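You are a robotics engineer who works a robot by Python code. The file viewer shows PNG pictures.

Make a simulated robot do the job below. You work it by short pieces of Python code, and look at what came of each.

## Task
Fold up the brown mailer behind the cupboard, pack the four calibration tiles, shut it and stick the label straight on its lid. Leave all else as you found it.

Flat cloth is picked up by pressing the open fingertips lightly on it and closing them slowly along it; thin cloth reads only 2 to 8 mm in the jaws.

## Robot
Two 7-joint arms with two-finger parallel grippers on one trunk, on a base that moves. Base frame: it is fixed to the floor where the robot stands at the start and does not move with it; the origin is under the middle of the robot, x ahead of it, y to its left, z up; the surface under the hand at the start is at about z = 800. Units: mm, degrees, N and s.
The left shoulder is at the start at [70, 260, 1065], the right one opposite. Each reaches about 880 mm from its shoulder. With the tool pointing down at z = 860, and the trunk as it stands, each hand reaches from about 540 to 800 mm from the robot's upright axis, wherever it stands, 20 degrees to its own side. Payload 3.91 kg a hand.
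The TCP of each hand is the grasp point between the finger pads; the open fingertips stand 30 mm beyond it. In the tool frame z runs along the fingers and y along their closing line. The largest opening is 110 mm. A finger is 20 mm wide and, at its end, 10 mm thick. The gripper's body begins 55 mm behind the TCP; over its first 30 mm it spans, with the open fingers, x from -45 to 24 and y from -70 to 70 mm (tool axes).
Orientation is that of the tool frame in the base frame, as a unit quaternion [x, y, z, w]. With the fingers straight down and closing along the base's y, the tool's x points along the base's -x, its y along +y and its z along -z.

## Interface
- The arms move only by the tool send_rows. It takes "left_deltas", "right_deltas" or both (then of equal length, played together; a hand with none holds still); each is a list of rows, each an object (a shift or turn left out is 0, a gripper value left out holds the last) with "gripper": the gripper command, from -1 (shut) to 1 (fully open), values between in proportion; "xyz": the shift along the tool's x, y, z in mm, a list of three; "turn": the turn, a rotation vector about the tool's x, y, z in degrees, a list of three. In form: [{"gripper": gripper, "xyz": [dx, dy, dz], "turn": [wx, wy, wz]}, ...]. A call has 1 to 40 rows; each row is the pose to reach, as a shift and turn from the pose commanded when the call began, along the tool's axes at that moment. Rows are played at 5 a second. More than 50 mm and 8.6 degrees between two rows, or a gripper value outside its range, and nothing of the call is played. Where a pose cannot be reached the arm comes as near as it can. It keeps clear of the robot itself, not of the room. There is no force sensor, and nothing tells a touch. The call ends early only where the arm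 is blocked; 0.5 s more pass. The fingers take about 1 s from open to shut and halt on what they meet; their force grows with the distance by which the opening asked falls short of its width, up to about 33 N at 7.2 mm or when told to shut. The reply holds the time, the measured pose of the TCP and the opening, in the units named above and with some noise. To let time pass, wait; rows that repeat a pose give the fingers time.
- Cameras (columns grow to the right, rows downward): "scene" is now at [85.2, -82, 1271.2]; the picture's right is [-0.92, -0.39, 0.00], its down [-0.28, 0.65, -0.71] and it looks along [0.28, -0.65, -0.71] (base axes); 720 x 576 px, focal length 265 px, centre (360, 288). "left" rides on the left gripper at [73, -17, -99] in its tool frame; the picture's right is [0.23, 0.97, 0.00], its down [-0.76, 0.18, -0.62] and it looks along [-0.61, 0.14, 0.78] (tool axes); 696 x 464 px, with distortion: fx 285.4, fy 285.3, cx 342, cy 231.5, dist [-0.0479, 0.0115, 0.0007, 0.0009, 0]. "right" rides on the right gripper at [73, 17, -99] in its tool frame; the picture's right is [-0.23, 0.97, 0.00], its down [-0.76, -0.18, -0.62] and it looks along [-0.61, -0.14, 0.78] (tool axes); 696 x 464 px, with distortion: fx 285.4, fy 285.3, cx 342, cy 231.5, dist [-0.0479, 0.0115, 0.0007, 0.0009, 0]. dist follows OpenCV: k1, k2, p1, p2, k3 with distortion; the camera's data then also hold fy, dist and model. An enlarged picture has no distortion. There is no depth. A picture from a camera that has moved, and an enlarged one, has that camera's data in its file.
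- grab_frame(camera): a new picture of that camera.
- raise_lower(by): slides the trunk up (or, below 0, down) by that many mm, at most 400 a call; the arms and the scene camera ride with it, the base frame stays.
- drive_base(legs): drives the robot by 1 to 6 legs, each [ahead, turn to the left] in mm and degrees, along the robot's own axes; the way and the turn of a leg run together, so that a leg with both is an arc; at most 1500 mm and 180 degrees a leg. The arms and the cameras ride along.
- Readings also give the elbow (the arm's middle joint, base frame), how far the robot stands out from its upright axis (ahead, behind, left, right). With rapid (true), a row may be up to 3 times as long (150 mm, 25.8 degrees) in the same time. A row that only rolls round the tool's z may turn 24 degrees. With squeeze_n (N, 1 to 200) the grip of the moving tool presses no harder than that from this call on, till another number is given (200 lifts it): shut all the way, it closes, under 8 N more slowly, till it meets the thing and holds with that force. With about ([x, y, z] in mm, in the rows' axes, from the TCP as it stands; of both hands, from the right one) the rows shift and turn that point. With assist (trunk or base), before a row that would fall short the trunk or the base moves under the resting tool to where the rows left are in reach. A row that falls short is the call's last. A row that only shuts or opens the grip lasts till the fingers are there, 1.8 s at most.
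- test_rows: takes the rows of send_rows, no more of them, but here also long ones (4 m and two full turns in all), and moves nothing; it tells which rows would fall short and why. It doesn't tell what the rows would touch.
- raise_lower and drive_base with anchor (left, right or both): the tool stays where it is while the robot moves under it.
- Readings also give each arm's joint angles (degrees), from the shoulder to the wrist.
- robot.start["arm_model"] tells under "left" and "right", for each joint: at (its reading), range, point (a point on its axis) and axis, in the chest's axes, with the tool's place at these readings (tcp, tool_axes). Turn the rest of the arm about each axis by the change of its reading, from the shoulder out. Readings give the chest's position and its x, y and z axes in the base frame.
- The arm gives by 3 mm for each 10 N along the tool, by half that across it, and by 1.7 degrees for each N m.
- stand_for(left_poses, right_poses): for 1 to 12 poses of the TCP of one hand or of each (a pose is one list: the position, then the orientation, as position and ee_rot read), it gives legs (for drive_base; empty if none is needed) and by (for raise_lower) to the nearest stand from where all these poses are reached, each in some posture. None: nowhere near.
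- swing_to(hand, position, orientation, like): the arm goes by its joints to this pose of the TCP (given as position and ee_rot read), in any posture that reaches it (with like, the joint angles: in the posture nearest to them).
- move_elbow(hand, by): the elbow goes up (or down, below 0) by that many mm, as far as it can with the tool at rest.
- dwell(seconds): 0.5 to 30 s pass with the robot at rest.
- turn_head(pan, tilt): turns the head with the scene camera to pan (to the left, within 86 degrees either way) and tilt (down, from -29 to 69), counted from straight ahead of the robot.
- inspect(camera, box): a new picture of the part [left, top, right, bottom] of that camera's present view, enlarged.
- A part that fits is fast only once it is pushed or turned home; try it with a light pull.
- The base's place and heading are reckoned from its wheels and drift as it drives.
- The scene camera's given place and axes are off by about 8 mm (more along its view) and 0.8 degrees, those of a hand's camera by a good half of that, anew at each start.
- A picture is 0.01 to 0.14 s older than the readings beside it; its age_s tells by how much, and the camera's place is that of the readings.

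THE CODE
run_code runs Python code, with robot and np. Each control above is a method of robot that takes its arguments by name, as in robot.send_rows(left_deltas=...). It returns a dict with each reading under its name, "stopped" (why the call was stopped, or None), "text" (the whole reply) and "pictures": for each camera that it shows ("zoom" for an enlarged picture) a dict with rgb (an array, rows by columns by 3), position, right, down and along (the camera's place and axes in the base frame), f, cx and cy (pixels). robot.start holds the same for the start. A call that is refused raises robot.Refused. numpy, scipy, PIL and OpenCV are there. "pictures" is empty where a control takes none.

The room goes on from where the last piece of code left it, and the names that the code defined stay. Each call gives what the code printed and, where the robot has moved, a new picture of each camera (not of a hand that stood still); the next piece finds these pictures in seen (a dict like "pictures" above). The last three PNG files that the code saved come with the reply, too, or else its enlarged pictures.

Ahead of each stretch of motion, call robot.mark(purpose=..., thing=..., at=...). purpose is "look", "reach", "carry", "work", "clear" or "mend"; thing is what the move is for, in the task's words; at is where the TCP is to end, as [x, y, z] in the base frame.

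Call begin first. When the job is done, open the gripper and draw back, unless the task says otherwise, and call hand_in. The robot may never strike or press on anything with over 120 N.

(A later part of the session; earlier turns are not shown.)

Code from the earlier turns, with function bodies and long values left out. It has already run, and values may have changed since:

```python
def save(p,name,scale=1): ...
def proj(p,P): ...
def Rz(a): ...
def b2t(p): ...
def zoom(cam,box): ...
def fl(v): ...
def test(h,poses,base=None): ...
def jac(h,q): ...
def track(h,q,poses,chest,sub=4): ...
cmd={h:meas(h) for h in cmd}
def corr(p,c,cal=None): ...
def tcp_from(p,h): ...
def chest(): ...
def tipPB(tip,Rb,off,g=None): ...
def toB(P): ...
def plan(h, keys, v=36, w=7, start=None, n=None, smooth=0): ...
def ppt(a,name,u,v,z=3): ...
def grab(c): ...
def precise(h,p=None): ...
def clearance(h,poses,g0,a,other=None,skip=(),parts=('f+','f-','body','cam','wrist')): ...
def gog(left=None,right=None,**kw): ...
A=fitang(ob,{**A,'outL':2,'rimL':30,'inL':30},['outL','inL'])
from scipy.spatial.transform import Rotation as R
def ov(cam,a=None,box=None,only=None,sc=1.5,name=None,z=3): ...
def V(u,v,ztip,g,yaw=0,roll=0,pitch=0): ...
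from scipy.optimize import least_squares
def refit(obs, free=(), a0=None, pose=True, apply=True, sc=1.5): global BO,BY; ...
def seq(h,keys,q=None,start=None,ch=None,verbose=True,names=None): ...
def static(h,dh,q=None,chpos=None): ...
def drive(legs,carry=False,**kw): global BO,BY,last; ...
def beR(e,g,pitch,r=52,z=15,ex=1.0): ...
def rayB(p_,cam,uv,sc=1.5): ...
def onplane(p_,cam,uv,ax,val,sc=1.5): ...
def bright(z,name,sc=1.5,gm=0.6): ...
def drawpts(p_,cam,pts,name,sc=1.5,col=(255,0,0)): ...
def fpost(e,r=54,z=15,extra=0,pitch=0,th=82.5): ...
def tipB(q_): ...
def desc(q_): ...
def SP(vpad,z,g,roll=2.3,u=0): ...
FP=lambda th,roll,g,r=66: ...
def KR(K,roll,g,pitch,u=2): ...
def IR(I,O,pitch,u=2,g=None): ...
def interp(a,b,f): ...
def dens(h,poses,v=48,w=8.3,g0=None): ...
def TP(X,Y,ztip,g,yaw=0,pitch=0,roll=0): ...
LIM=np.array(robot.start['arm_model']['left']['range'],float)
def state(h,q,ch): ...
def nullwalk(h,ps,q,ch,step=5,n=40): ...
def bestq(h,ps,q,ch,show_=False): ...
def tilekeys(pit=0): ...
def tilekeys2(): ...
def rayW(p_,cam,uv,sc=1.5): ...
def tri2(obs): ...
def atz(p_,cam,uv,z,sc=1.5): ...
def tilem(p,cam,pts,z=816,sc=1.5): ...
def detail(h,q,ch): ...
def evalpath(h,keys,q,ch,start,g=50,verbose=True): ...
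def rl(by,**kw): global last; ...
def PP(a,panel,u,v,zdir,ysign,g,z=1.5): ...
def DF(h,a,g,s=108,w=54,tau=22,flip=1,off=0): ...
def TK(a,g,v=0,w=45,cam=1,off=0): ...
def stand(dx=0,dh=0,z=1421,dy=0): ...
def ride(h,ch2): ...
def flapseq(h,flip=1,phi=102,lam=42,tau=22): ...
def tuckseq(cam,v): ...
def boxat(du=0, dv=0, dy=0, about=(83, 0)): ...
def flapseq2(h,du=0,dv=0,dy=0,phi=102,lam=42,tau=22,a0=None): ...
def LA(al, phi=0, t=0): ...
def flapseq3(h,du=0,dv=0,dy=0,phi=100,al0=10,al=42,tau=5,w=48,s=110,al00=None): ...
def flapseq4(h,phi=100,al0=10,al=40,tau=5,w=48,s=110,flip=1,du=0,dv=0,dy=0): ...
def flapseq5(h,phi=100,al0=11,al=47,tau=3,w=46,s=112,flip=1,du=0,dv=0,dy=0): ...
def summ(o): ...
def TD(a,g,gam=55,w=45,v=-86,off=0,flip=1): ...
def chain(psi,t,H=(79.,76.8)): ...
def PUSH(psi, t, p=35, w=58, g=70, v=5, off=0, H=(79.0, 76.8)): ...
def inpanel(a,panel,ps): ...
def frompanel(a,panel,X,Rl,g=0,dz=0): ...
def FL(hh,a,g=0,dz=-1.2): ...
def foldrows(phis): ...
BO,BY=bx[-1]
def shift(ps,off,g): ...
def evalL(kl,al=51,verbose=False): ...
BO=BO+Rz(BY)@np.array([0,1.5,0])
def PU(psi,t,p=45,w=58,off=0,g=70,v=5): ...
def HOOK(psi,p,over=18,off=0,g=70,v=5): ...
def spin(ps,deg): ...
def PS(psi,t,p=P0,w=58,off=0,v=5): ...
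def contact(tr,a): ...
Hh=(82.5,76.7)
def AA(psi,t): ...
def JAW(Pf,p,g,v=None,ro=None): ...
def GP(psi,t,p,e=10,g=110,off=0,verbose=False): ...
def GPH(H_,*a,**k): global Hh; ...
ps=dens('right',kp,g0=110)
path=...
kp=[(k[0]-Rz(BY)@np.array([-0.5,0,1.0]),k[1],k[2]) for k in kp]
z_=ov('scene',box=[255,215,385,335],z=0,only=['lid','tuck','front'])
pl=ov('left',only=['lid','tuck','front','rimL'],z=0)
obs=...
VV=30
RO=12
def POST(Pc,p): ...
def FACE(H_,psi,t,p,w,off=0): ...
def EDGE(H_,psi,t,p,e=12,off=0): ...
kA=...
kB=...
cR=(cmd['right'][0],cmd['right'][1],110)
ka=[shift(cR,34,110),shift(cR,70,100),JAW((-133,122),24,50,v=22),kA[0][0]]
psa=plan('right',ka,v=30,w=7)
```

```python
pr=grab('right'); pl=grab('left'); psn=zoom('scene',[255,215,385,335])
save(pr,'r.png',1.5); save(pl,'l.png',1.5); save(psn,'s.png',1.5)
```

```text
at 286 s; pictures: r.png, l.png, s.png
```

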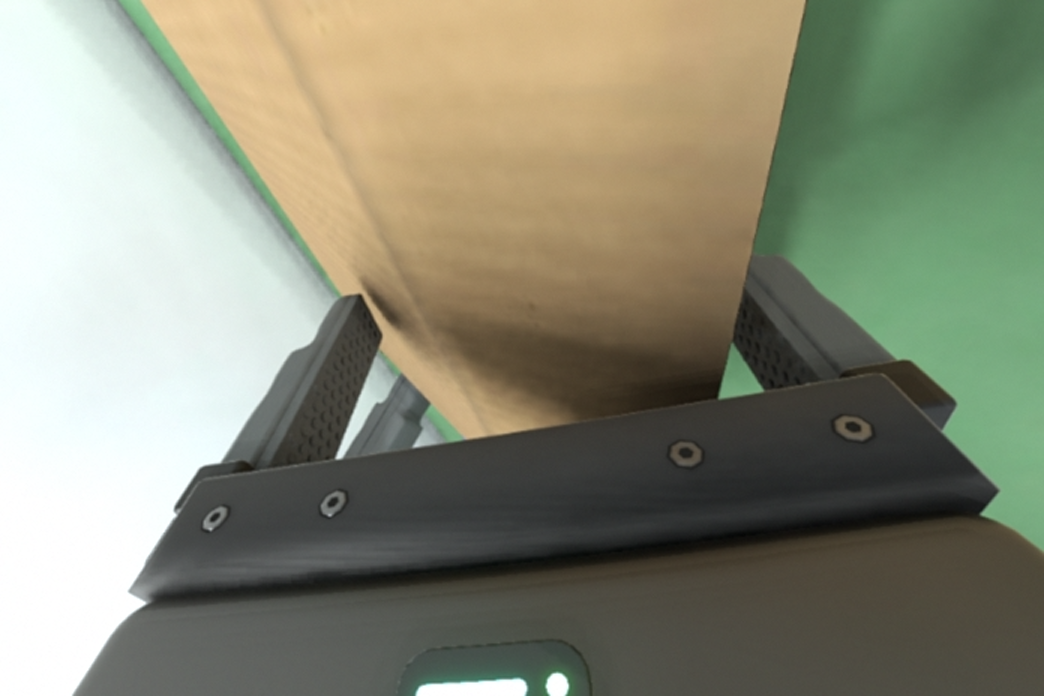

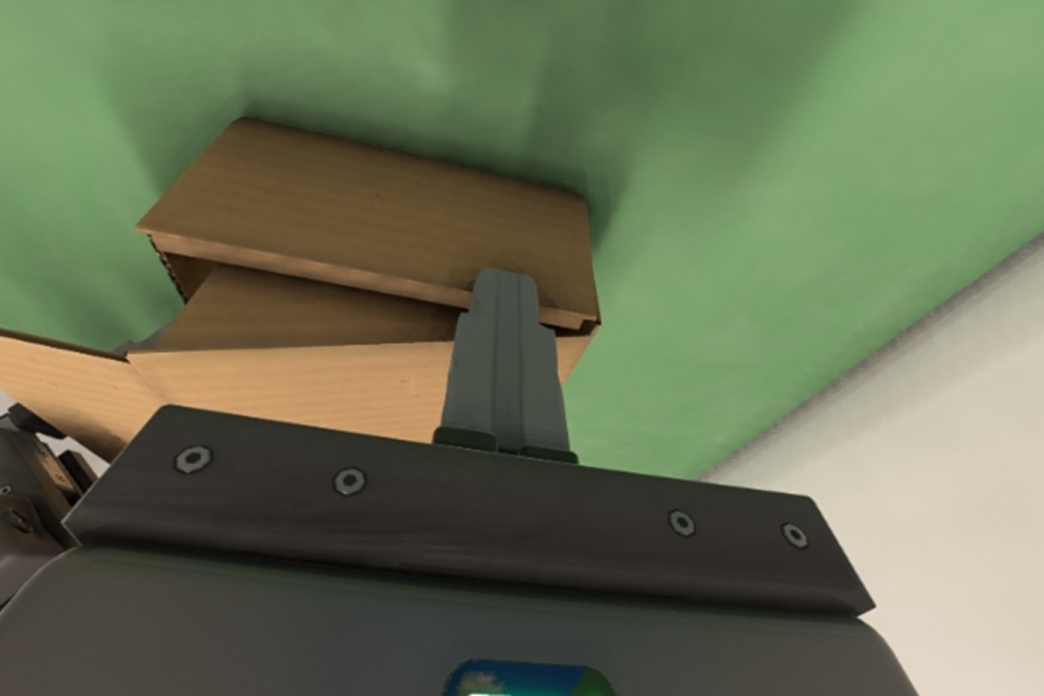

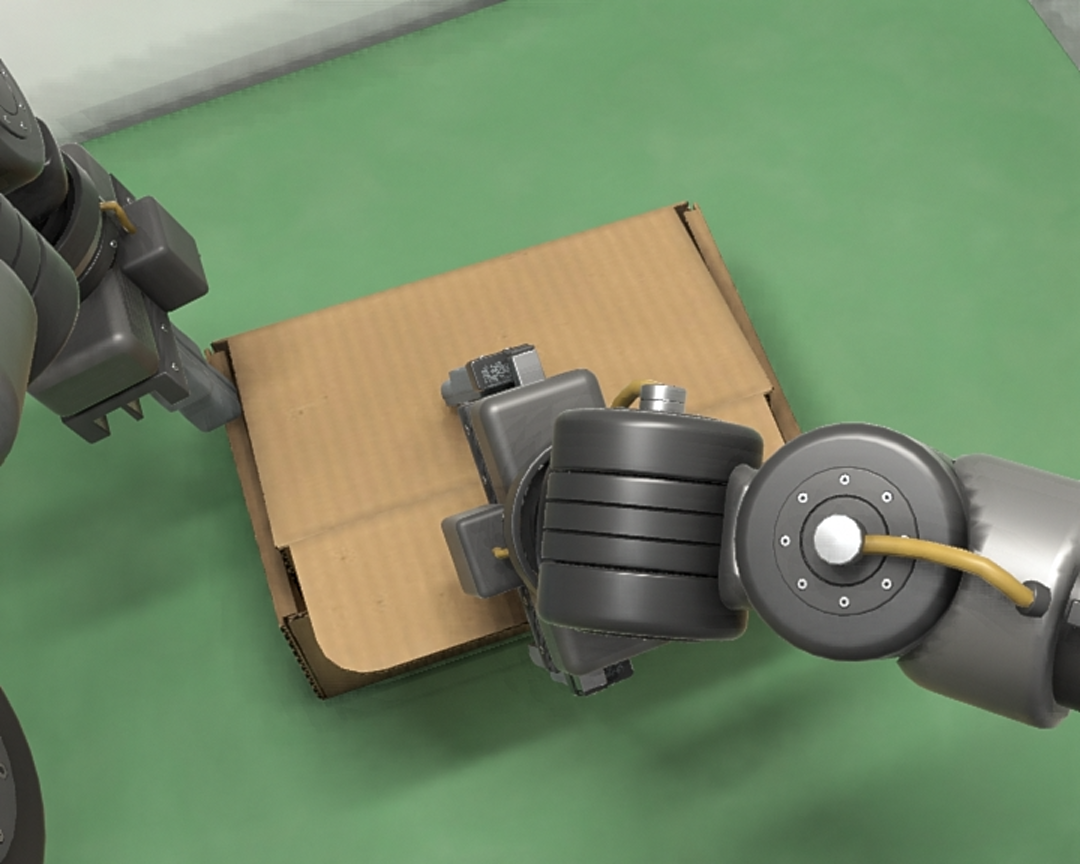

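```python
def edge_res(a,cam,pic,panel,P0,P1,pxs,z=1.5,sc=1.5):
    pc=corr(pic,cam)
    X0=BO+Rz(BY)@ppt(a,panel,*P0,z); X1=BO+Rz(BY)@ppt(a,panel,*P1,z)
    W=X0+np.linspace(0,1,400)[:,None]*(X1-X0)
    dd=W-pc['position']; ok=(dd@pc['along'])>0.4*np.linalg.norm(dd,axis=1)
    if not ok.any(): return [999]*len(pxs)
    uv=np.array(proj(pc,W[ok]))*sc
    dist=np.linalg.norm(dd[ok],axis=1)
    out=[]
    for p_ in pxs:
        d=np.linalg.norm(uv-np.array(p_),axis=1); i=d.argmin(); out.append(d[i]/sc*dist[i]/pc['f'])
    return out
for t in [0,5,10,15,20,25,30,35,40,50,60,74]:
    a={**A,'tuck':t}
    print(t,np.round(edge_res(a,'right',pr,'tuck',(371.3,-88),(371.3,88),[(805,0),(750,258),(722,390)]),1),np.round(edge_res(a,'left',pl,'tuck',(302,105.3),(360,105.3),[(128,358),(0,330)]),1))
```

```text
0 [5.6 4.5 4.6] [ 0.1 13.7]
5 [2.7 2.2 2.5] [ 0.3 10. ]
10 [0.5 0.5 0.8] [0.6 6. ]
15 [0.9 0.7 0.2] [0.9 1.6]
20 [1.5 1.1 0.6] [1.3 3.2]
25 [1.3 0.9 0.4] [1.6 8.6]
30 [0.3 0.1 0.5] [ 2.  14.5]
35 [1.7 1.4 2. ] [ 2.3 20.9]
40 [4.3 3.6 4.1] [ 2.7 27.6]
50 [11.8  9.6 10. ] [ 3.4 41. ]
60 [21.8 17.6 18.1] [ 4.  51.4]
74 [39.3 32.  32.5] [ 4.4 56.7]
at 286 s; pictures: none, as the robot has not moved
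```

```python
A['tuck']=17
ov('scene',box=[255,215,385,335],only=['lid','tuck','front','rim','outL'],name='s.png'); ov('left',only=['lid','tuck','front','rim','outL'],name='l.png')
print(ka); 
for k in [psa]+list(kA)+list(kB):
    try: print(desc(k) if not isinstance(k[0],(int,float)) else k)
    except Exception as e: print(k)
```

```text
[(array([ 397.5, -455.6,  924.8]), array([[-0.2, -0.8,  0.6],
       [-1. ,  0.2,  0. ],
       [-0.1, -0.6, -0.8]]), 110), (array([ 375.8, -456. ,  953.5]), array([[-0.2, -0.8,  0.6],
       [-1. ,  0.2,  0. ],
       [-0.1, -0.6, -0.8]]), 100), (array([ 379.1, -438.1,  959. ]), array([[-0.2, -0.9,  0.4],
       [-1. ,  0.2,  0.1],
       [-0.2, -0.4, -0.9]]), 50), (array([ 367. , -426.4,  941.7]), array([[-0.2, -0.9,  0.3],
       [-1. ,  0.3,  0.1],
       [-0.2, -0.2, -1. ]]), 0)]
[(array([ 400.6, -455.5,  920.8]), array([[-0.2, -0.8,  0.6],
       [-1. ,  0.2,  0. ],
       [-0.1, -0.6, -0.8]]), 110), (array([ 383.1, -455.8,  943.8]), array([[-0.2, -0.8,  0.6],
       [-1. ,  0.2,  0. ],
       [-0.1, -0.6, -0.8]]), 100), (array([ 376.8, -450.2,  955.3]), array([[-0.2, -0.8,  0.6],
       [-1. ,  0.2,  0. ],
       [-0.2, -0.5, -0.8]]), 50), (array([ 378.7, -440.3,  958.3]), array([[-0.2, -0.9,  0.5],
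       [-1. ,  0.2,  0.1],
       [-0.2, -0.4, -0.9]]), 50), (array([ 373.8, -433. ,  951.4]), array([[-0.2, -0.9,  0.4],
       [-1. ,  0.3,  0.1],
       [-0.2, -0.3, -0.9]]), 0), (array([ 367. , -426.4,  941.7]), array([[-0.2, -0.9,  0.3],
       [-1. ,  0.3,  0.1],
       [-0.2, -0.2, -1. ]]), 0)]
((array([ 367. , -426.4,  941.7]), array([[-0.2, -0.9,  0.3],
       [-1. ,  0.3,  0.1],
       [-0.2, -0.2, -1. ]]), 0), array([-121.1,  115. ]))
((array([ 367.2, -426.5,  925.2]), array([[-0.2, -0.9,  0.2],
       [-1. ,  0.3,  0.1],
       [-0.2, -0.2, -1. ]]), 0), array([-121.3,   98.3]))
((array([ 366.6, -426.3,  907.8]), array([[-0.2, -0.9,  0.2],
       [-1. ,  0.3,  0.2],
       [-0.2, -0.2, -1. ]]), 0), array([-122.4,   80.6]))
((array([ 366.9, -426.4,  891.7]), array([[-0.2, -1. ,  0.2],
       [-1. ,  0.3,  0.2],
       [-0.2, -0.2, -1. ]]), 0), array([-122.5,   64.3]))
((array([ 369.7, -427.1,  884.8]), array([[-0.2, -1. ,  0.2],
       [-0.9,  0.3,  0.2],
       [-0.2, -0.1, -1. ]]), 0), array([-120.2,   57.1]))
((array([ 373.5, -428.2,  878.8]), array([[-0.2, -1. ,  0.2],
       [-0.9,  0.3,  0.2],
       [-0.2, -0.1, -1. ]]), 0), array([-116.6,   50.9]))
((array([ 369.3, -427. ,  874.5]), array([[-0.2, -1. ,  0.2],
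       [-0.9,  0.3,  0.2],
       [-0.2, -0.1, -1. ]]), 0), array([-121.5,   46.3]))
((array([ 369.4, -427.1,  868.5]), array([[-0.2, -1. ,  0.2],
       [-0.9,  0.3,  0.2],
       [-0.2, -0.1, -1. ]]), 0), array([-121.4,   40.3]))
((array([ 371.1, -427.6,  862. ]), array([[-0.2, -1. ,  0.2],
       [-0.9,  0.3,  0.2],
       [-0.2, -0.1, -1. ]]), 0), array([-119.6,   33.8]))
((array([ 374.6, -428.5,  865.8]), array([[-0.2, -1. ,  0.2],
       [-0.9,  0.3,  0.2],
       [-0.2, -0.1, -1. ]]), 0), array([-115.6,   37.9]))
((array([ 380.3, -430.1,  869.9]), array([[-0.2, -1. ,  0.2],
       [-0.9,  0.3,  0.2],
       [-0.2, -0.1, -1. ]]), 0), array([-109.2,   42.2]))
((array([ 387.7, -432.2,  878.7]), array([[-0.2, -1. ,  0.2],
       [-0.9,  0.3,  0.2],
       [-0.2, -0.1, -1. ]]), 0), array([-101.5,   51.1]))
((array([ 395.4, -434.4,  891.5]), array([[-0.2, -1. ,  0.2],
       [-0.9,  0.3,  0.2],
       [-0.2, -0.1, -1. ]]), 0), array([-93.4,  63.8]))
((array([ 403.8, -436.7,  904.4]), array([[-0.2, -1. ,  0.2],
       [-0.9,  0.3,  0.2],
       [-0.2, -0.1, -1. ]]), 0), array([-84.7,  76.7]))
((array([ 414.2, -439.6,  913.2]), array([[-0.2, -1. ,  0.2],
       [-0.9,  0.3,  0.2],
       [-0.2, -0.1, -1. ]]), 0), array([-73.9,  85.5]))
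((array([ 427.8, -443.4,  915.1]), array([[-0.2, -1. ,  0.2],
       [-1. ,  0.3,  0.2],
       [-0.2, -0.2, -1. ]]), 0), array([-59.3,  87.7]))
((array([ 443. , -447.7,  915.9]), array([[-0.2, -0.9,  0.2],
       [-1. ,  0.3,  0.2],
       [-0.2, -0.2, -1. ]]), 0), array([-43.1,  88.7]))
at 286 s; pictures: s.png, l.png
```

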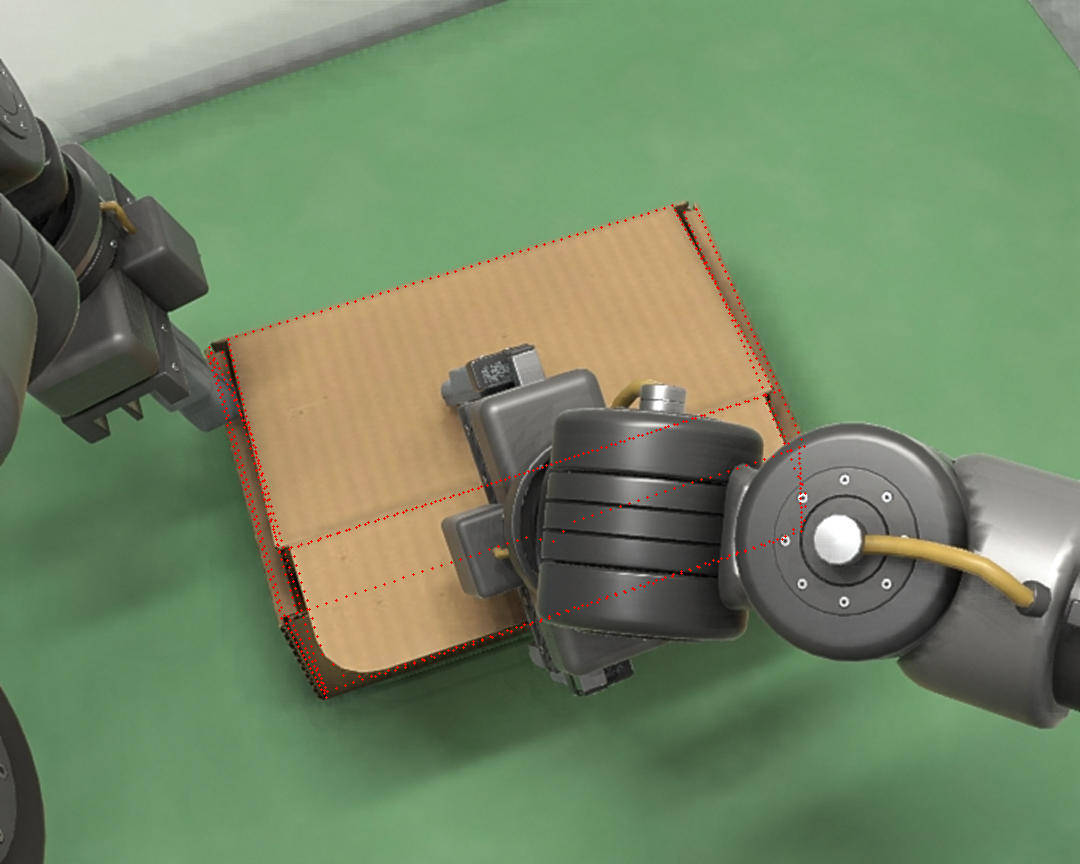

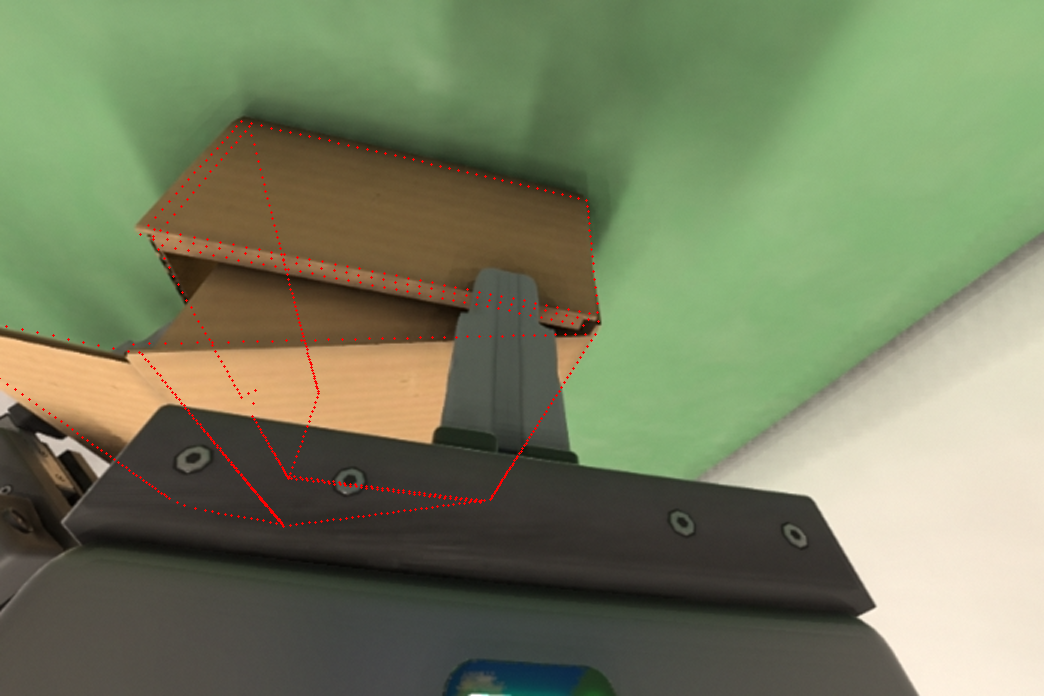

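```python
pz=ov('scene',box=[280,280,340,325],only=['tuck'],name='s.png')
print(A, BO, BY)
for P in [(302,105.3),(354,105.3),(371.3,88),(371.3,0)]:
    print(P,ppt(A,'tuck',*P,1.5).round(1))
print(desc(cmd['right'])); print(desc(cmd['left']))
```

```text
{'ebR': 90, 'ebL': 88, 'front': 90.2537341728294, 'efL': np.float64(86.99380647222353), 'efR': 90, 'outL': 90, 'rimL': 89, 'inL': 91, 'back': 86.8, 'rimR': 86, 'inR': 94, 'outR': 90, 'lid': 79.05715591909848, 'dfL': 88, 'dfR': 88, 'tuck': 17} [ 492.5 -486.2  800. ] -15.629968667366947
(302, 105.3) [-64.7 105.3 113.5]
(354, 105.3) [-116.7  105.3  110.9]
(371.3, 88) [-134.    88.   110.1]
(371.3, 0) [-134.     0.   110.1]
Traceback (most recent call last):
  File "code252", line 5, in <module>
    print(desc(cmd['right'])); print(desc(cmd['left']))
          ~~~~^^^^^^^^^^^^^^
  File "code138", line 3, in desc
    Rb=Rz(BY).T@q_[1]; t=tipB(q_); g=q_[2] or 0
                                     ~~^^^
IndexError: tuple index out of range
at 286 s; pictures: s.png
```

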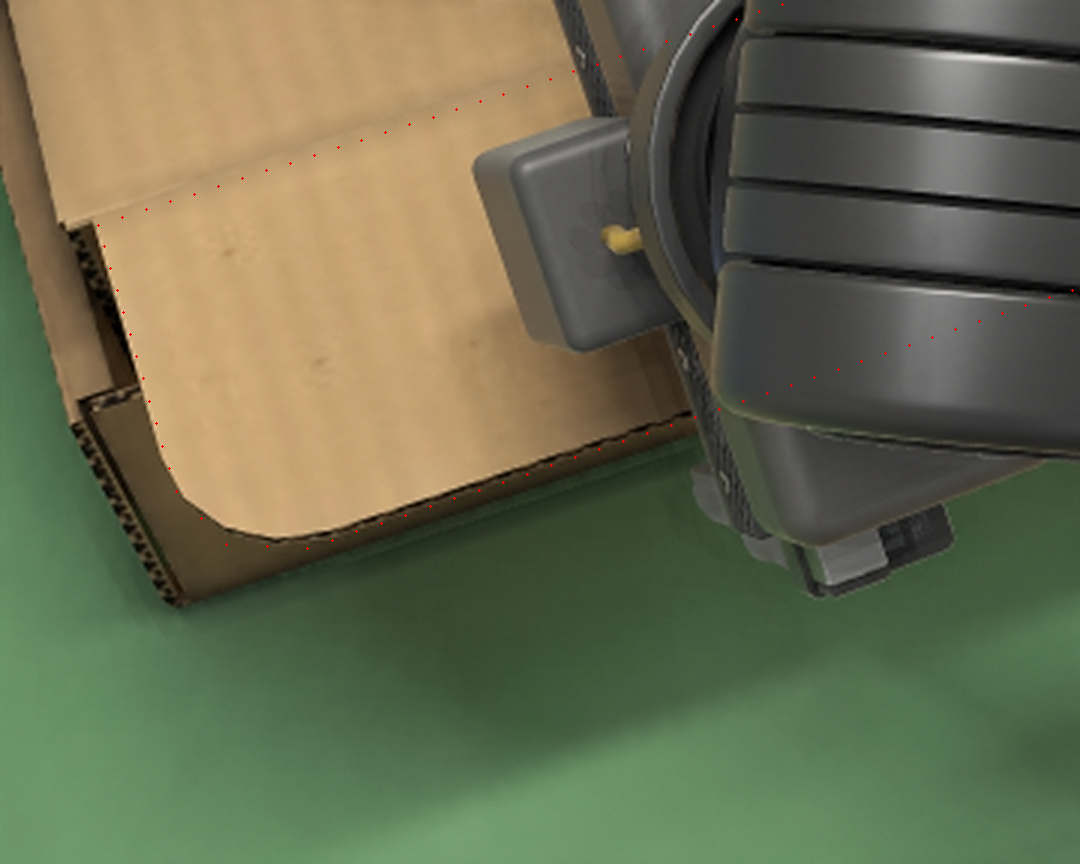

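```python
Hm=(80.7,76.9)
def PINCH(psi,t,w=38,vt=-80,al=0,g=0,cam=1,H=None,off=0):
    C,d,n=chain(psi,t,Hm if H is None else H)
    d3=np.array([d[0],0,d[1]]); n3=np.array([n[0],0,n[1]])
    z=np.cos(np.radians(al))*np.array([0,1.,0])+np.sin(np.radians(al))*d3
    y=-cam*n3; x=np.cross(y,z)
    P=C+w*d+off*n
    return tipPB(np.array([P[0],vt,P[1]]),np.c_[x,y,z],np.array([0,0,30.]),g)
print(LIM.T, chest(), b2t(chest()[0]))
def iksols(h,ps,ch,n=60,seed=0):
    rng=np.random.default_rng(seed); out=[]
    for i in range(n):
        q0=LIM[:,0]+(LIM[:,1]-LIM[:,0])*rng.random(7)
        t=None
        for k in range(4):
            t=track(h,q0 if t is None else t[0],[ps],ch)[-1]
        if t[1]<0.5:
            J,p,Rt=jac(h,t[0]); e=np.degrees(R.from_matrix((Rz(ch[1]).T@ps[1])@Rt.T).magnitude())
            if e<0.5: out.append(t)
    return out
for cam in(1,-1):
  for (psi,t) in[(14,17),(30,105)]:
    s=iksols('right',PINCH(psi,t,cam=cam),chest(),n=30)
    s=sorted(s,key=lambda r:-min(r[2][0],r[2][4],r[3]+20))
    print(cam,psi,t,len(s))
    for r_ in s[:5]: print('   ',r_[0].round().astype(int).tolist(),r_[2].round(),round(r_[3]),b2t(r_[4]).round())
```

```text
[[ -66.  -23. -147.    2.  -84. -115. -172.]
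 [ 170.  147.  147.  144.   84.  115.  172.]] (array([ -92.8, -244.7, 1422.5]), np.float64(-24.640276371221663)) [ -43.1 -258.1 1422.5]
1 14 17 0
1 30 105 0
-1 14 17 0
-1 30 105 0
at 286 s; pictures: none, as the robot has not moved
```

```python
import time
t0=time.time()
for z in (1300,1200,1100):
  ch=stand(0,0,z)
  for cam in(1,-1):
    for (psi,t) in[(14,17),(30,105)]:
        s=iksols('right',PINCH(psi,t,cam=cam),ch,n=14)
        s=sorted(s,key=lambda r:-min(r[2][0],r[2][4],r[3]+20))
        print(z,cam,psi,t,len(s))
        for r_ in s[:3]: print('   ',r_[0].round().astype(int).tolist(),r_[2].round(),round(r_[3]),b2t(r_[4]).round())
print(time.time()-t0)
```

```text
1300 1 14 17 8
    [57, 16, -81, 30, -66, 75, -98] [ 14. 318. 899. 421.  33.] 99 [ 255. -670. 1101.]
    [46, 3, -79, 4, 72, 108, 26] [ 40. 318. 872. 421.  13.] 54 [ 236. -580. 1040.]
    [57, 16, -80, 31, -66, 75, -97] [ 12. 318. 900. 421.  33.] 99 [ 253. -672. 1100.]
1300 1 30 105 9
    [59, -1, 76, 4, 41, -104, 33] [ 37. 306. 886. 424.  57.] 87 [ 279. -627. 1111.]
    [51, 8, -95, 14, 42, 91, -73] [ 37. 306. 884. 424.  50.] 72 [ 245. -619. 1061.]
    [52, 11, -98, 20, 39, 87, -76] [ 35. 306. 889. 424.  54.] 80 [ 242. -637. 1065.]
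1300 -1 14 17 5
    [51, 16, -111, 31, 66, 75, -165] [ 14. 374. 899. 423.  26.] 91 [ 221. -670. 1059.]
    [53, 19, -114, 36, 60, 72, -171] [ -1. 374. 904. 423.  34.] 98 [ 221. -685. 1069.]
    [53, 19, -114, 37, 60, 72, -172] [ -2. 374. 904. 423.  34.] 99 [ 221. -686. 1070.]
1300 -1 30 105 4
    [59, 14, -91, 28, -32, 83, 42] [ 22. 302. 897. 424.  15.] 97 [ 262. -662. 1105.]
    [60, 9, -94, 17, -41, 90, 33] [ 34. 302. 887. 424.  15.] 87 [ 277. -629. 1109.]
    [59, -1, 75, 5, 41, -105, -148] [ 37. 302. 885. 424.  15.] 85 [ 280. -623. 1110.]
1200 1 14 17 5
    [48, 22, -36, 55, -84, 39, -88] [-29. 318. 912. 421.  33.] 110 [ 212. -713.  979.]
    [48, 22, -36, 55, -84, 39, -88] [-29. 318. 912. 421.  33.] 110 [ 212. -713.  979.]
    [50, 28, -52, 64, -65, 50, -75] [-59. 318. 921. 421.  33.] 124 [ 199. -743.  994.]
1200 1 30 105 7
    [63, 18, -63, 36, -78, 61, -165] [ -7. 306. 905. 424.  57.] 113 [ 269. -691. 1043.]
    [62, 18, -63, 37, -77, 61, -164] [-10. 306. 906. 424.  57.] 113 [ 267. -694. 1041.]
    [60, 23, -66, 49, -61, 62, -149] [-36. 306. 914. 424.  57.] 121 [ 247. -720. 1034.]
1200 -1 14 17 5
    [75, 24, -143, 62, 71, 47, -167] [-55. 374. 920. 423.  34.] 133 [ 259. -739. 1086.]
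    [75, 26, -139, 64, 65, 50, -171] [-62. 374. 922. 423.  34.] 136 [ 253. -746. 1085.]
    [75, 26, -138, 64, 65, 50, -171] [-63. 374. 922. 423.  34.] 136 [ 252. -747. 1085.]
1200 -1 30 105 3
    [63, 17, -64, 33, -81, 62, 11] [ -3. 302. 903. 424.  15.] 111 [ 274. -685. 1046.]
    [60, 24, -67, 51, -58, 62, 34] [-39. 302. 915. 424.  15.] 122 [ 244. -723. 1034.]
    [68, 25, -119, 54, 51, 63, 115] [-48. 302. 918. 424.  15.] 128 [ 250. -732. 1056.]
1100 1 14 17 5
    [47, 23, -22, 74, -84, 32, -67] [-39. 318. 915. 421.  13.] 114 [ 206. -723.  882.]
    [47, 23, -22, 74, -84, 32, -67] [-39. 318. 915. 421.  13.] 115 [ 206. -723.  882.]
    [51, 31, -42, 80, -63, 43, -57] [-81. 318. 924. 421.  33.] 134 [ 191. -765.  909.]
1100 1 30 105 7
    [58, 21, -33, 57, -84, 38, -148] [-33. 306. 913. 424.  45.] 119 [ 246. -717.  930.]
    [58, 22, -35, 58, -82, 40, -146] [-36. 306. 914. 424.  46.] 121 [ 245. -720.  931.]
    [61, 29, -54, 68, -58, 51, -131] [-71. 306. 925. 424.  57.] 135 [ 228. -755.  949.]
1100 -1 14 17 6
    [91, 29, -145, 80, 63, 43, -171] [-86. 374. 925. 423.  34.] 148 [ 256. -770. 1081.]
    [91, 30, -144, 81, 61, 44, -172] [-89. 374. 925. 423.  34.] 149 [ 254. -773. 1080.]
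    [91, 30, -144, 81, 61, 44, -172] [-89. 374. 925. 423.  34.] 149 [ 254. -773. 1080.]
1100 -1 30 105 2
    [58, 21, -33, 57, -84, 38, 32] [-33. 302. 913. 424.  15.] 119 [ 246. -717.  930.]
    [85, 28, -133, 68, 59, 51, 123] [-74. 302. 925. 424.  15.] 143 [ 262. -758. 1049.]
5.926002264022827
at 286 s; pictures: none, as the robot has not moved
```

```python
GG=62
def POST(Pc,p,g=None):
    g=GG if g is None else g
    y=np.array([np.cos(np.radians(p)),np.sin(np.radians(p))]); c=np.array(Pc,float)-(10+g/2)*y
    return V(c[0],VV,c[1],g,yaw=90,roll=RO,pitch=-p)
VV=20
print(desc((*cmd['right'],110)))
def pof(ps):
    Rb=Rz(BY).T@ps[1]; return round(float(np.degrees(np.arctan2(Rb[0,2],-Rb[2,2]))),1)
print([pof(k[0]) for k in list(kA)+list(kB)], len(kA), len(kB))
ka=[POST((-45,129),30,104),POST((-95,128),21,80),POST((-117,119),15)]
kA2=[POST(P,p) for P,p in [((-118,98),13),((-119.5,80),11),((-120,65),10),((-119.5,57.5),9),((-116.6,50.9),8)]]
kS=[POST(P,p) for P,p in [((-121.5,46.3),8),((-121.4,40.3),8),((-119.6,33.8),8)]]
kB2=[POST(k[1],pof(k[0])) for k in kB[-8:]]
print([k[1].round(1) for k in kB])
o=seq('right',ka+kA2+kS+kB2)
ps=dens('right',ka+kA2+kS+kB2,g0=110); print(len(ps)); print(test('right',ps))
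clearance('right',dens('right',ka,v=6,w=2,g0=110),110,A,other=(cmd['left'],0))
```

```text
tipc [-62.6  15.   73.8] z [ 0.6  0.2 -0.8] y [-0.8 -0.  -0.6] g 110 f+ [-107.1   15.    41.5] f- [-18.1  15.  106.2]
[12.0, 11.0, 10.0, 9.0, 8.0, 7.0, 6.0, 6.0, 6.0, 7.0, 8.0, 8.0, 8.0, 8.0, 8.0, 9.0, 10.0] 9 8
[array([-115.6,   37.9]), array([-109.2,   42.2]), array([-101.5,   51.1]), array([-93.4,  63.8]), array([-84.7,  76.7]), array([-73.9,  85.5]), array([-59.3,  87.7]), array([-43.1,  88.7])]
r 0 [26, 6, -51, 85, -29, -63, -20] e 0.0 wall 90 back 377 cup 720 board 219 table 122 trunk 50
r 1 [18, -2, -30, 89, -54, -76, -15] e 0.1 wall 117 back 401 cup 718 board 220 table 151 trunk 32
r 2 [16, -10, -17, 86, -66, -85, -16] e 0.0 wall 175 back 414 cup 718 board 221 table 167 trunk 10
r 3 [17, -8, -20, 82, -63, -81, -15] e 0.0 wall 185 back 412 cup 718 board 220 table 153 trunk 16
r 4 [18, -7, -22, 79, -60, -79, -16] e 0.0 wall 180 back 410 cup 718 board 220 table 139 trunk 20
r 5 [19, -6, -25, 76, -57, -76, -17] e 0.0 wall 172 back 408 cup 718 board 219 table 126 trunk 22
r 6 [20, -6, -25, 74, -56, -75, -17] e 0.0 wall 171 back 406 cup 718 board 218 table 120 trunk 23
r 7 [21, -6, -25, 71, -56, -74, -18] e 0.1 wall 171 back 401 cup 718 board 218 table 115 trunk 22
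r 8 [20, -5, -26, 71, -55, -74, -18] e 0.0 wall 169 back 403 cup 718 board 218 table 110 trunk 23
r 9 [21, -5, -28, 70, -53, -72, -18] e 0.1 wall 165 back 406 cup 718 board 218 table 104 trunk 24
r 10 [21, -4, -29, 69, -51, -71, -19] e 0.0 wall 162 back 404 cup 718 board 218 table 98 trunk 25
r 11 [22, -6, -27, 68, -53, -72, -19] e 0.0 wall 165 back 398 cup 718 board 218 table 101 trunk 23
r 12 [22, -5, -28, 68, -52, -72, -19] e 0.0 wall 166 back 394 cup 719 board 218 table 105 trunk 23
r 13 [23, -6, -26, 67, -54, -73, -19] e 0.0 wall 167 back 386 cup 719 board 218 table 111 trunk 21
r 14 [24, -7, -24, 67, -56, -75, -18] e 0.1 wall 172 back 378 cup 720 board 219 table 121 trunk 19
r 15 [25, -9, -21, 67, -59, -77, -18] e 0.1 wall 177 back 369 cup 721 board 219 table 134 trunk 17
r 16 [27, -10, -20, 66, -60, -78, -18] e 0.1 wall 182 back 359 cup 721 board 219 table 145 trunk 16
r 17 [29, -9, -22, 63, -57, -75, -19] e 0.0 wall 177 back 346 cup 722 board 219 table 150 trunk 17
r 18 [32, -9, -24, 60, -53, -72, -21] e 0.0 wall 173 back 332 cup 723 board 219 table 149 trunk 19
20
every row is in reach
right {'f+': (19, 'tuck', 0), 'hand': (95, 'f-', 7), 'f-': (4, 'lid', 0), 'body': (14, 'tuck', 0), 'table': (101, 'body', 0), 'cam': (32, 'tuck', 0), 'wrist': (66, 'tuck', 0)}
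at 286 s; pictures: scene
```

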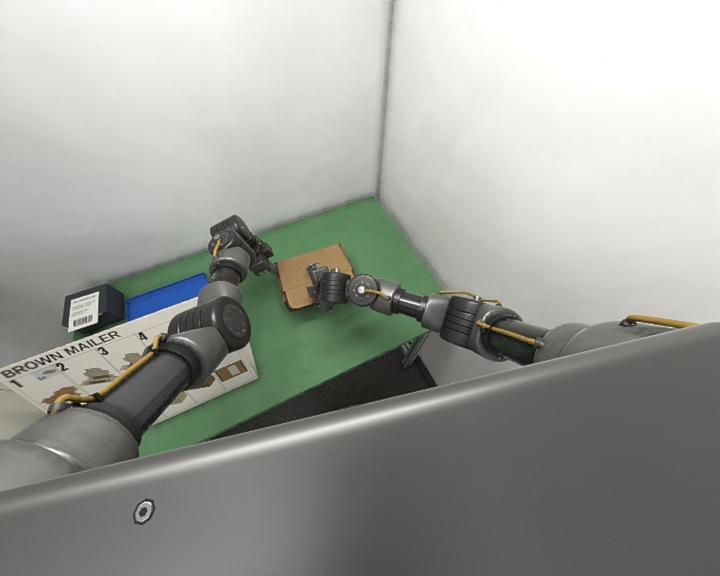

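```python
kA2=[POST(P,p) for P,p in [((-118,98),12),((-119.5,80),10),((-120,65),9),((-119.5,57.5),8),((-116.6,50.9),7)]]
kS=[POST(P,p) for P,p in [((-121.5,46.3),6),((-121.4,40.3),6),((-119.6,33.8),6)]]
robot.mark(purpose='mend',thing='tuck of the mailer lid',at=fl(ka[-1][0]))
ps=plan('right',ka,v=32,w=6,smooth=1)
gog(right=ps,quiet=True)
robot.mark(purpose='work',thing='tuck of the mailer lid',at=fl(kA2[-1][0]))
ps=plan('right',kA2,v=11,w=4)
gog(right=ps)
precise('right')
A.update(AA(3.5,42))
pl=ov('left',only=['lid','tuck','front','rim','outL','back'],name='l.png'); pr=ov('right',only=['lid','tuck','front'],name='r.png')
```

```text
left: P[ 565.9 -372.   904.6] box[ 40.  129.7 104.6] err[ 1.4  0.5 14. ] rot[-0.7 -0.9 -0.2] open 0.1 q[42, -10, 13, 41, 8, -79, -92] elbowT[ 341. -142. 1167.]
right: P[ 342.9 -428.8  877.9] box[-159.5   15.    77.9] err[1.4 1.2 2.9] rot[ 0.2 -0.5 -0.1] open 62.1 q[48, 6, -78, 69, -61, -36, 34] elbowT[ 245. -599. 1174.]
t 289.3 chest [-93.2, -244.7, 1422.9] base [-87.6, -244.1, -24.8] stopped None
["right joints allow a turn about the tool's z of: [190.0, -250.0]"]
right true-cmd (box) [0.58, 1.0, 3.25] rot [0.23, -0.59, -0.13] box [-160.3   14.8   78.3]
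at 289 s; pictures: scene, right, l.png, r.png
```

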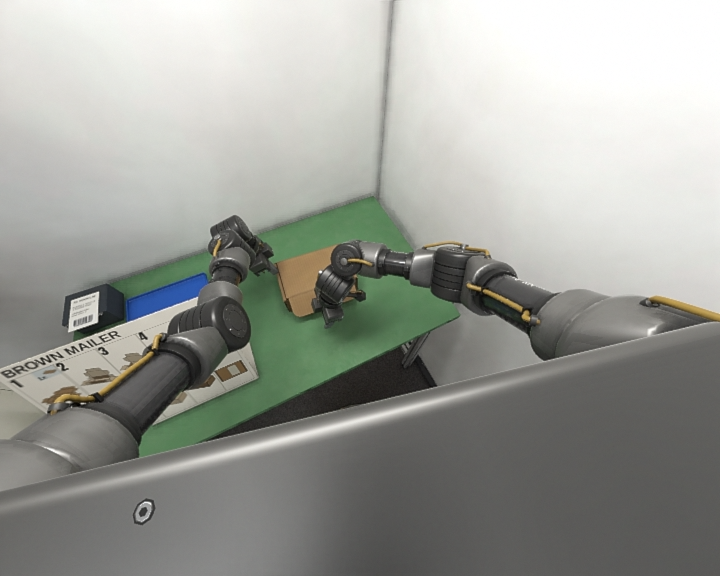

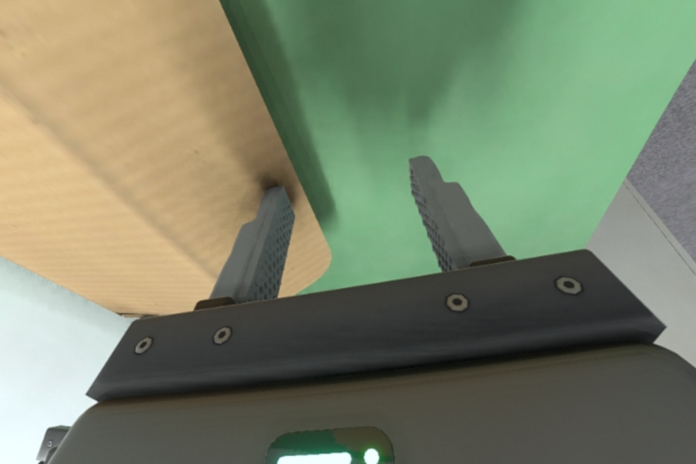

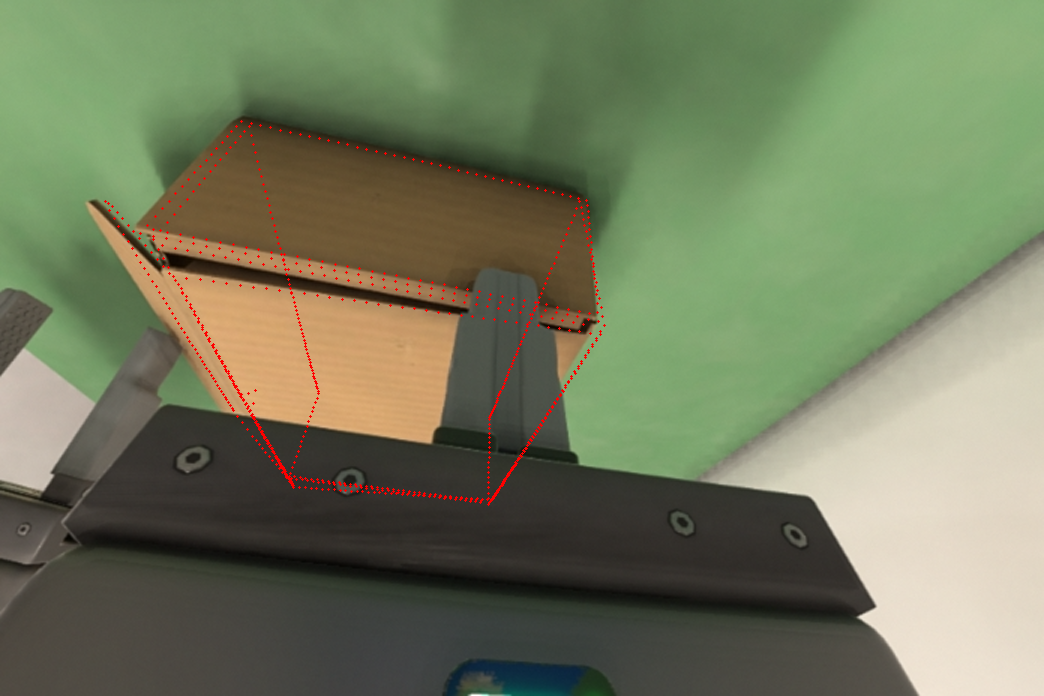

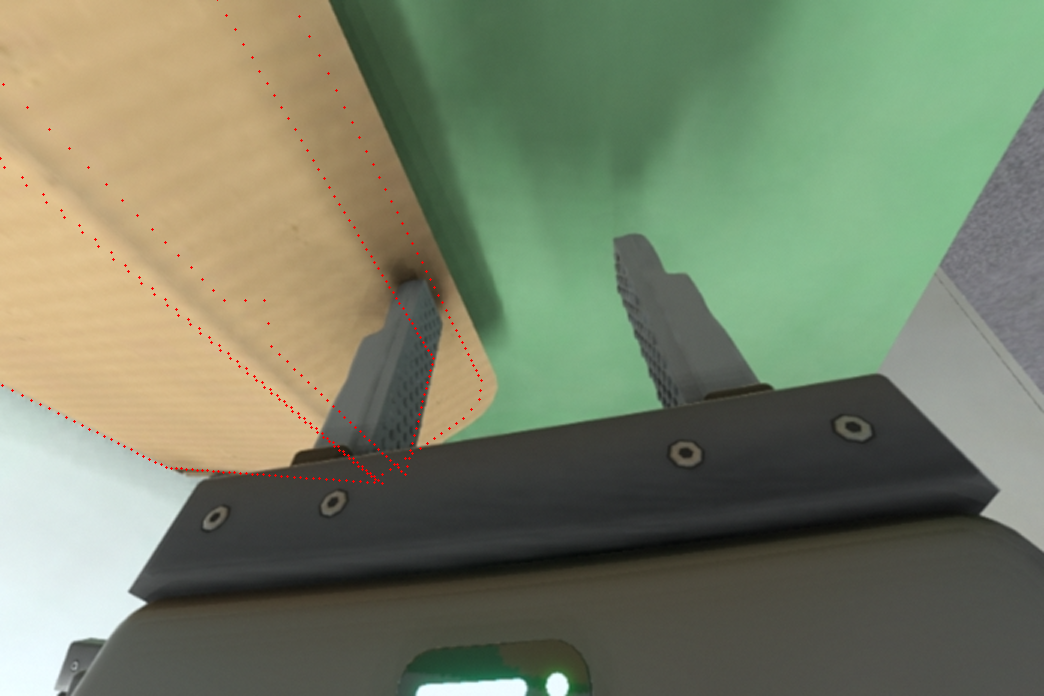

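```python
z1=zoom('left',[30,100,180,250]); save(z1,'z1.png',1.2)
z2=zoom('left',[350,180,430,260]); save(z2,'z2.png',1.2)
print(z1['rgb'].shape,z2['rgb'].shape)
save(pr,'r.png',1.5)
```

```text
(460, 696, 3) (460, 696, 3)
at 289 s; pictures: z1.png, z2.png, r.png
```

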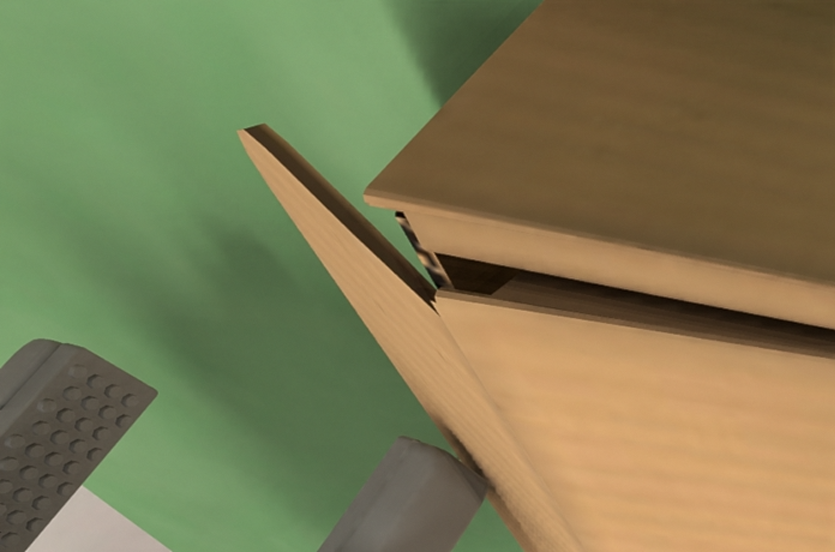

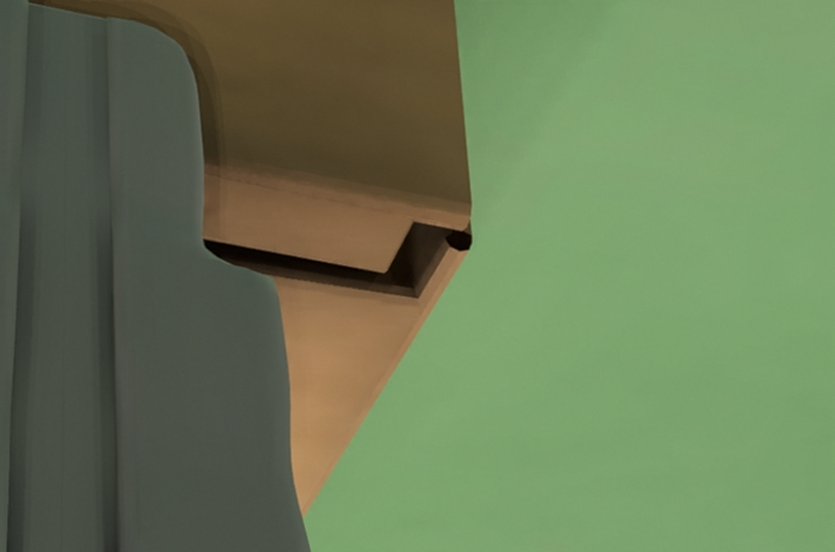

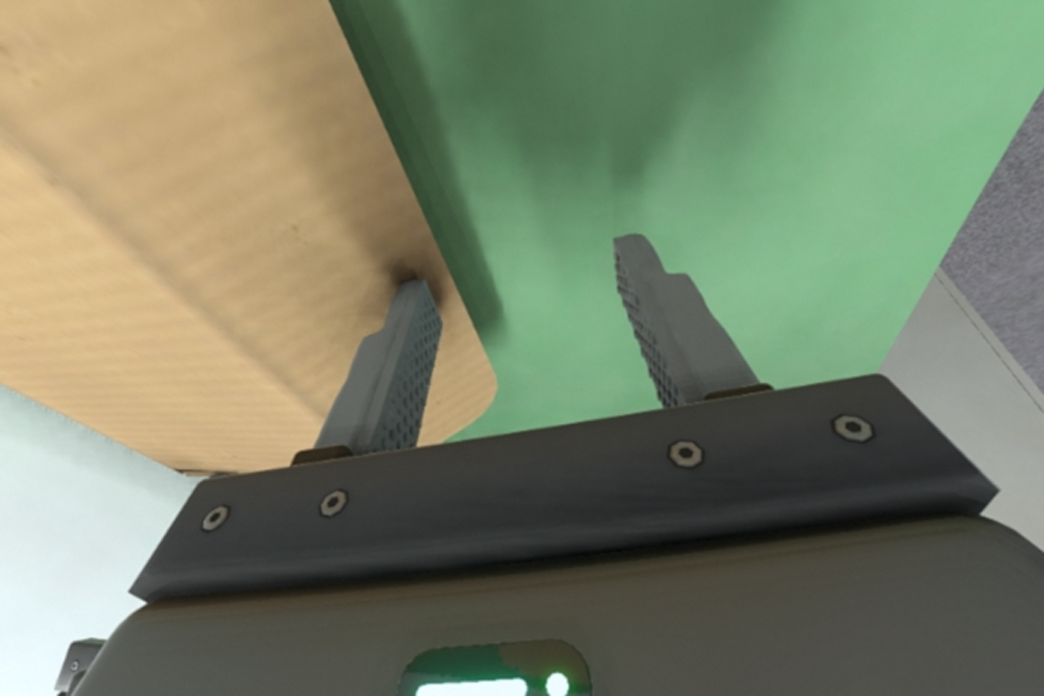

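```python
def pres(a,cam,pic,panel,u,v,z,px,sc):
    pc=corr(pic,cam); X=BO+Rz(BY)@ppt(a,panel,u,v,z); d=np.linalg.norm(X-np.array(pc['position']))
    return (np.array(proj(pc,X)).ravel()-np.array(px)/sc)*d/pc['f']
def sedge(a,cam,pic,panel,P0,P1,pxs,z=0,sc=1.5):
    # signed distance (mm) of the rays through pxs from the model line
    X0=BO+Rz(BY)@ppt(a,panel,*P0,z); X1=BO+Rz(BY)@ppt(a,panel,*P1,z); e=(X1-X0)/np.linalg.norm(X1-X0); out=[]
    for p_ in pxs:
        o,d=rayW(pic,cam,np.array(p_)/sc)
        n=np.cross(e,d); n/=np.linalg.norm(n); out.append((o-X0)@n)
    return np.array(out)
print(pres(A,'left',z1,'outL',-78,196.3,0,(365,195),1.2),pres(A,'left',z2,'outL',78,196.3,0,(470,208),1.2))
def f_(x):
    a={**A,'back':x[0],'lid':x[1],'tuck':x[2]}
    return np.r_[pres(a,'left',z1,'lid',302,110.5,0,(437,299),1.2),pres(a,'left',z2,'lid',152,110.5,0,(415,297),1.2)*0.5,
      sedge(a,'right',pr,'tuck',(371.3,-88),(371.3,88),[(331,0),(410,185),(490,362)]),
      sedge(a,'left',z1,'tuck',(302,105.3),(354,105.3),[(433,313),(250,140)],sc=1.2)]
s=least_squares(f_,[86,90,42]); print(s.x,s.fun.round(1))
a={**A,'back':s.x[0],'lid':s.x[1],'tuck':s.x[2]}
for n,u in(('lid',152),('lid',302),('tuck',371.3)): print(n,u,ppt(a,n,u,0,1.5).round(1),ppt(a,n,u,0,0).round(1))
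P,Rm=tcp_from(pr,'right')
for x in(-10,10): print('corner',toB(P+Rm@np.array([x,-41,30])).round(1))
```

```text
[-0.  -0.8] [1.7 0. ]
[80.4 91.8 43.6] [  6.4  16.3   6.4   1.4  -1.7  -5.8 -10.8  -1.   -0.3]
lid 152 [89.1  0.  75.9] [89.3  0.  77.4]
lid 302 [-59.5   0.   96.2] [-59.3   0.   97.7]
tuck 371.3 [-115.7    0.    55.7] [-116.6    0.    56.9]
corner [-116.    30.8   56.7]
corner [-115.5   11.2   52.5]
at 289 s; pictures: none, as the robot has not moved
```

```python
def sedge(a,cam,pic,panel,P0,P1,pxs,z=0,sc=1.5):
    X0=BO+Rz(BY)@ppt(a,panel,*P0,z); X1=BO+Rz(BY)@ppt(a,panel,*P1,z); e=(X1-X0)/np.linalg.norm(X1-X0); out=[]
    for p_ in pxs:
        o,d=rayW(pic,cam,p_,sc)
        n=np.cross(e,d); n/=np.linalg.norm(n); out.append((o-X0)@n)
    return np.array(out)
s=least_squares(f_,[86,90,42]); print(s.x,s.fun.round(1))
a={**A,'back':s.x[0],'lid':s.x[1],'tuck':s.x[2]}
for n,u in(('lid',152),('lid',302),('tuck',371.3)): print(n,u,ppt(a,n,u,0,1.5).round(1),ppt(a,n,u,0,0).round(1))
print('psi',180-s.x[0]-s.x[1])
```

```text
[88.8 89.7 35.8] [-0.6 -0.5  1.   0.8  0.5 -0.2  0.   0.3 -0.1]
lid 152 [78.1  0.  77. ] [78.2  0.  78.5]
lid 302 [-71.8   0.   81. ] [-71.8   0.   82.5]
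tuck 371.3 [-129.1    0.    42. ] [-129.9    0.    43.3]
psi 1.5534062593203828
at 289 s; pictures: none, as the robot has not moved
```

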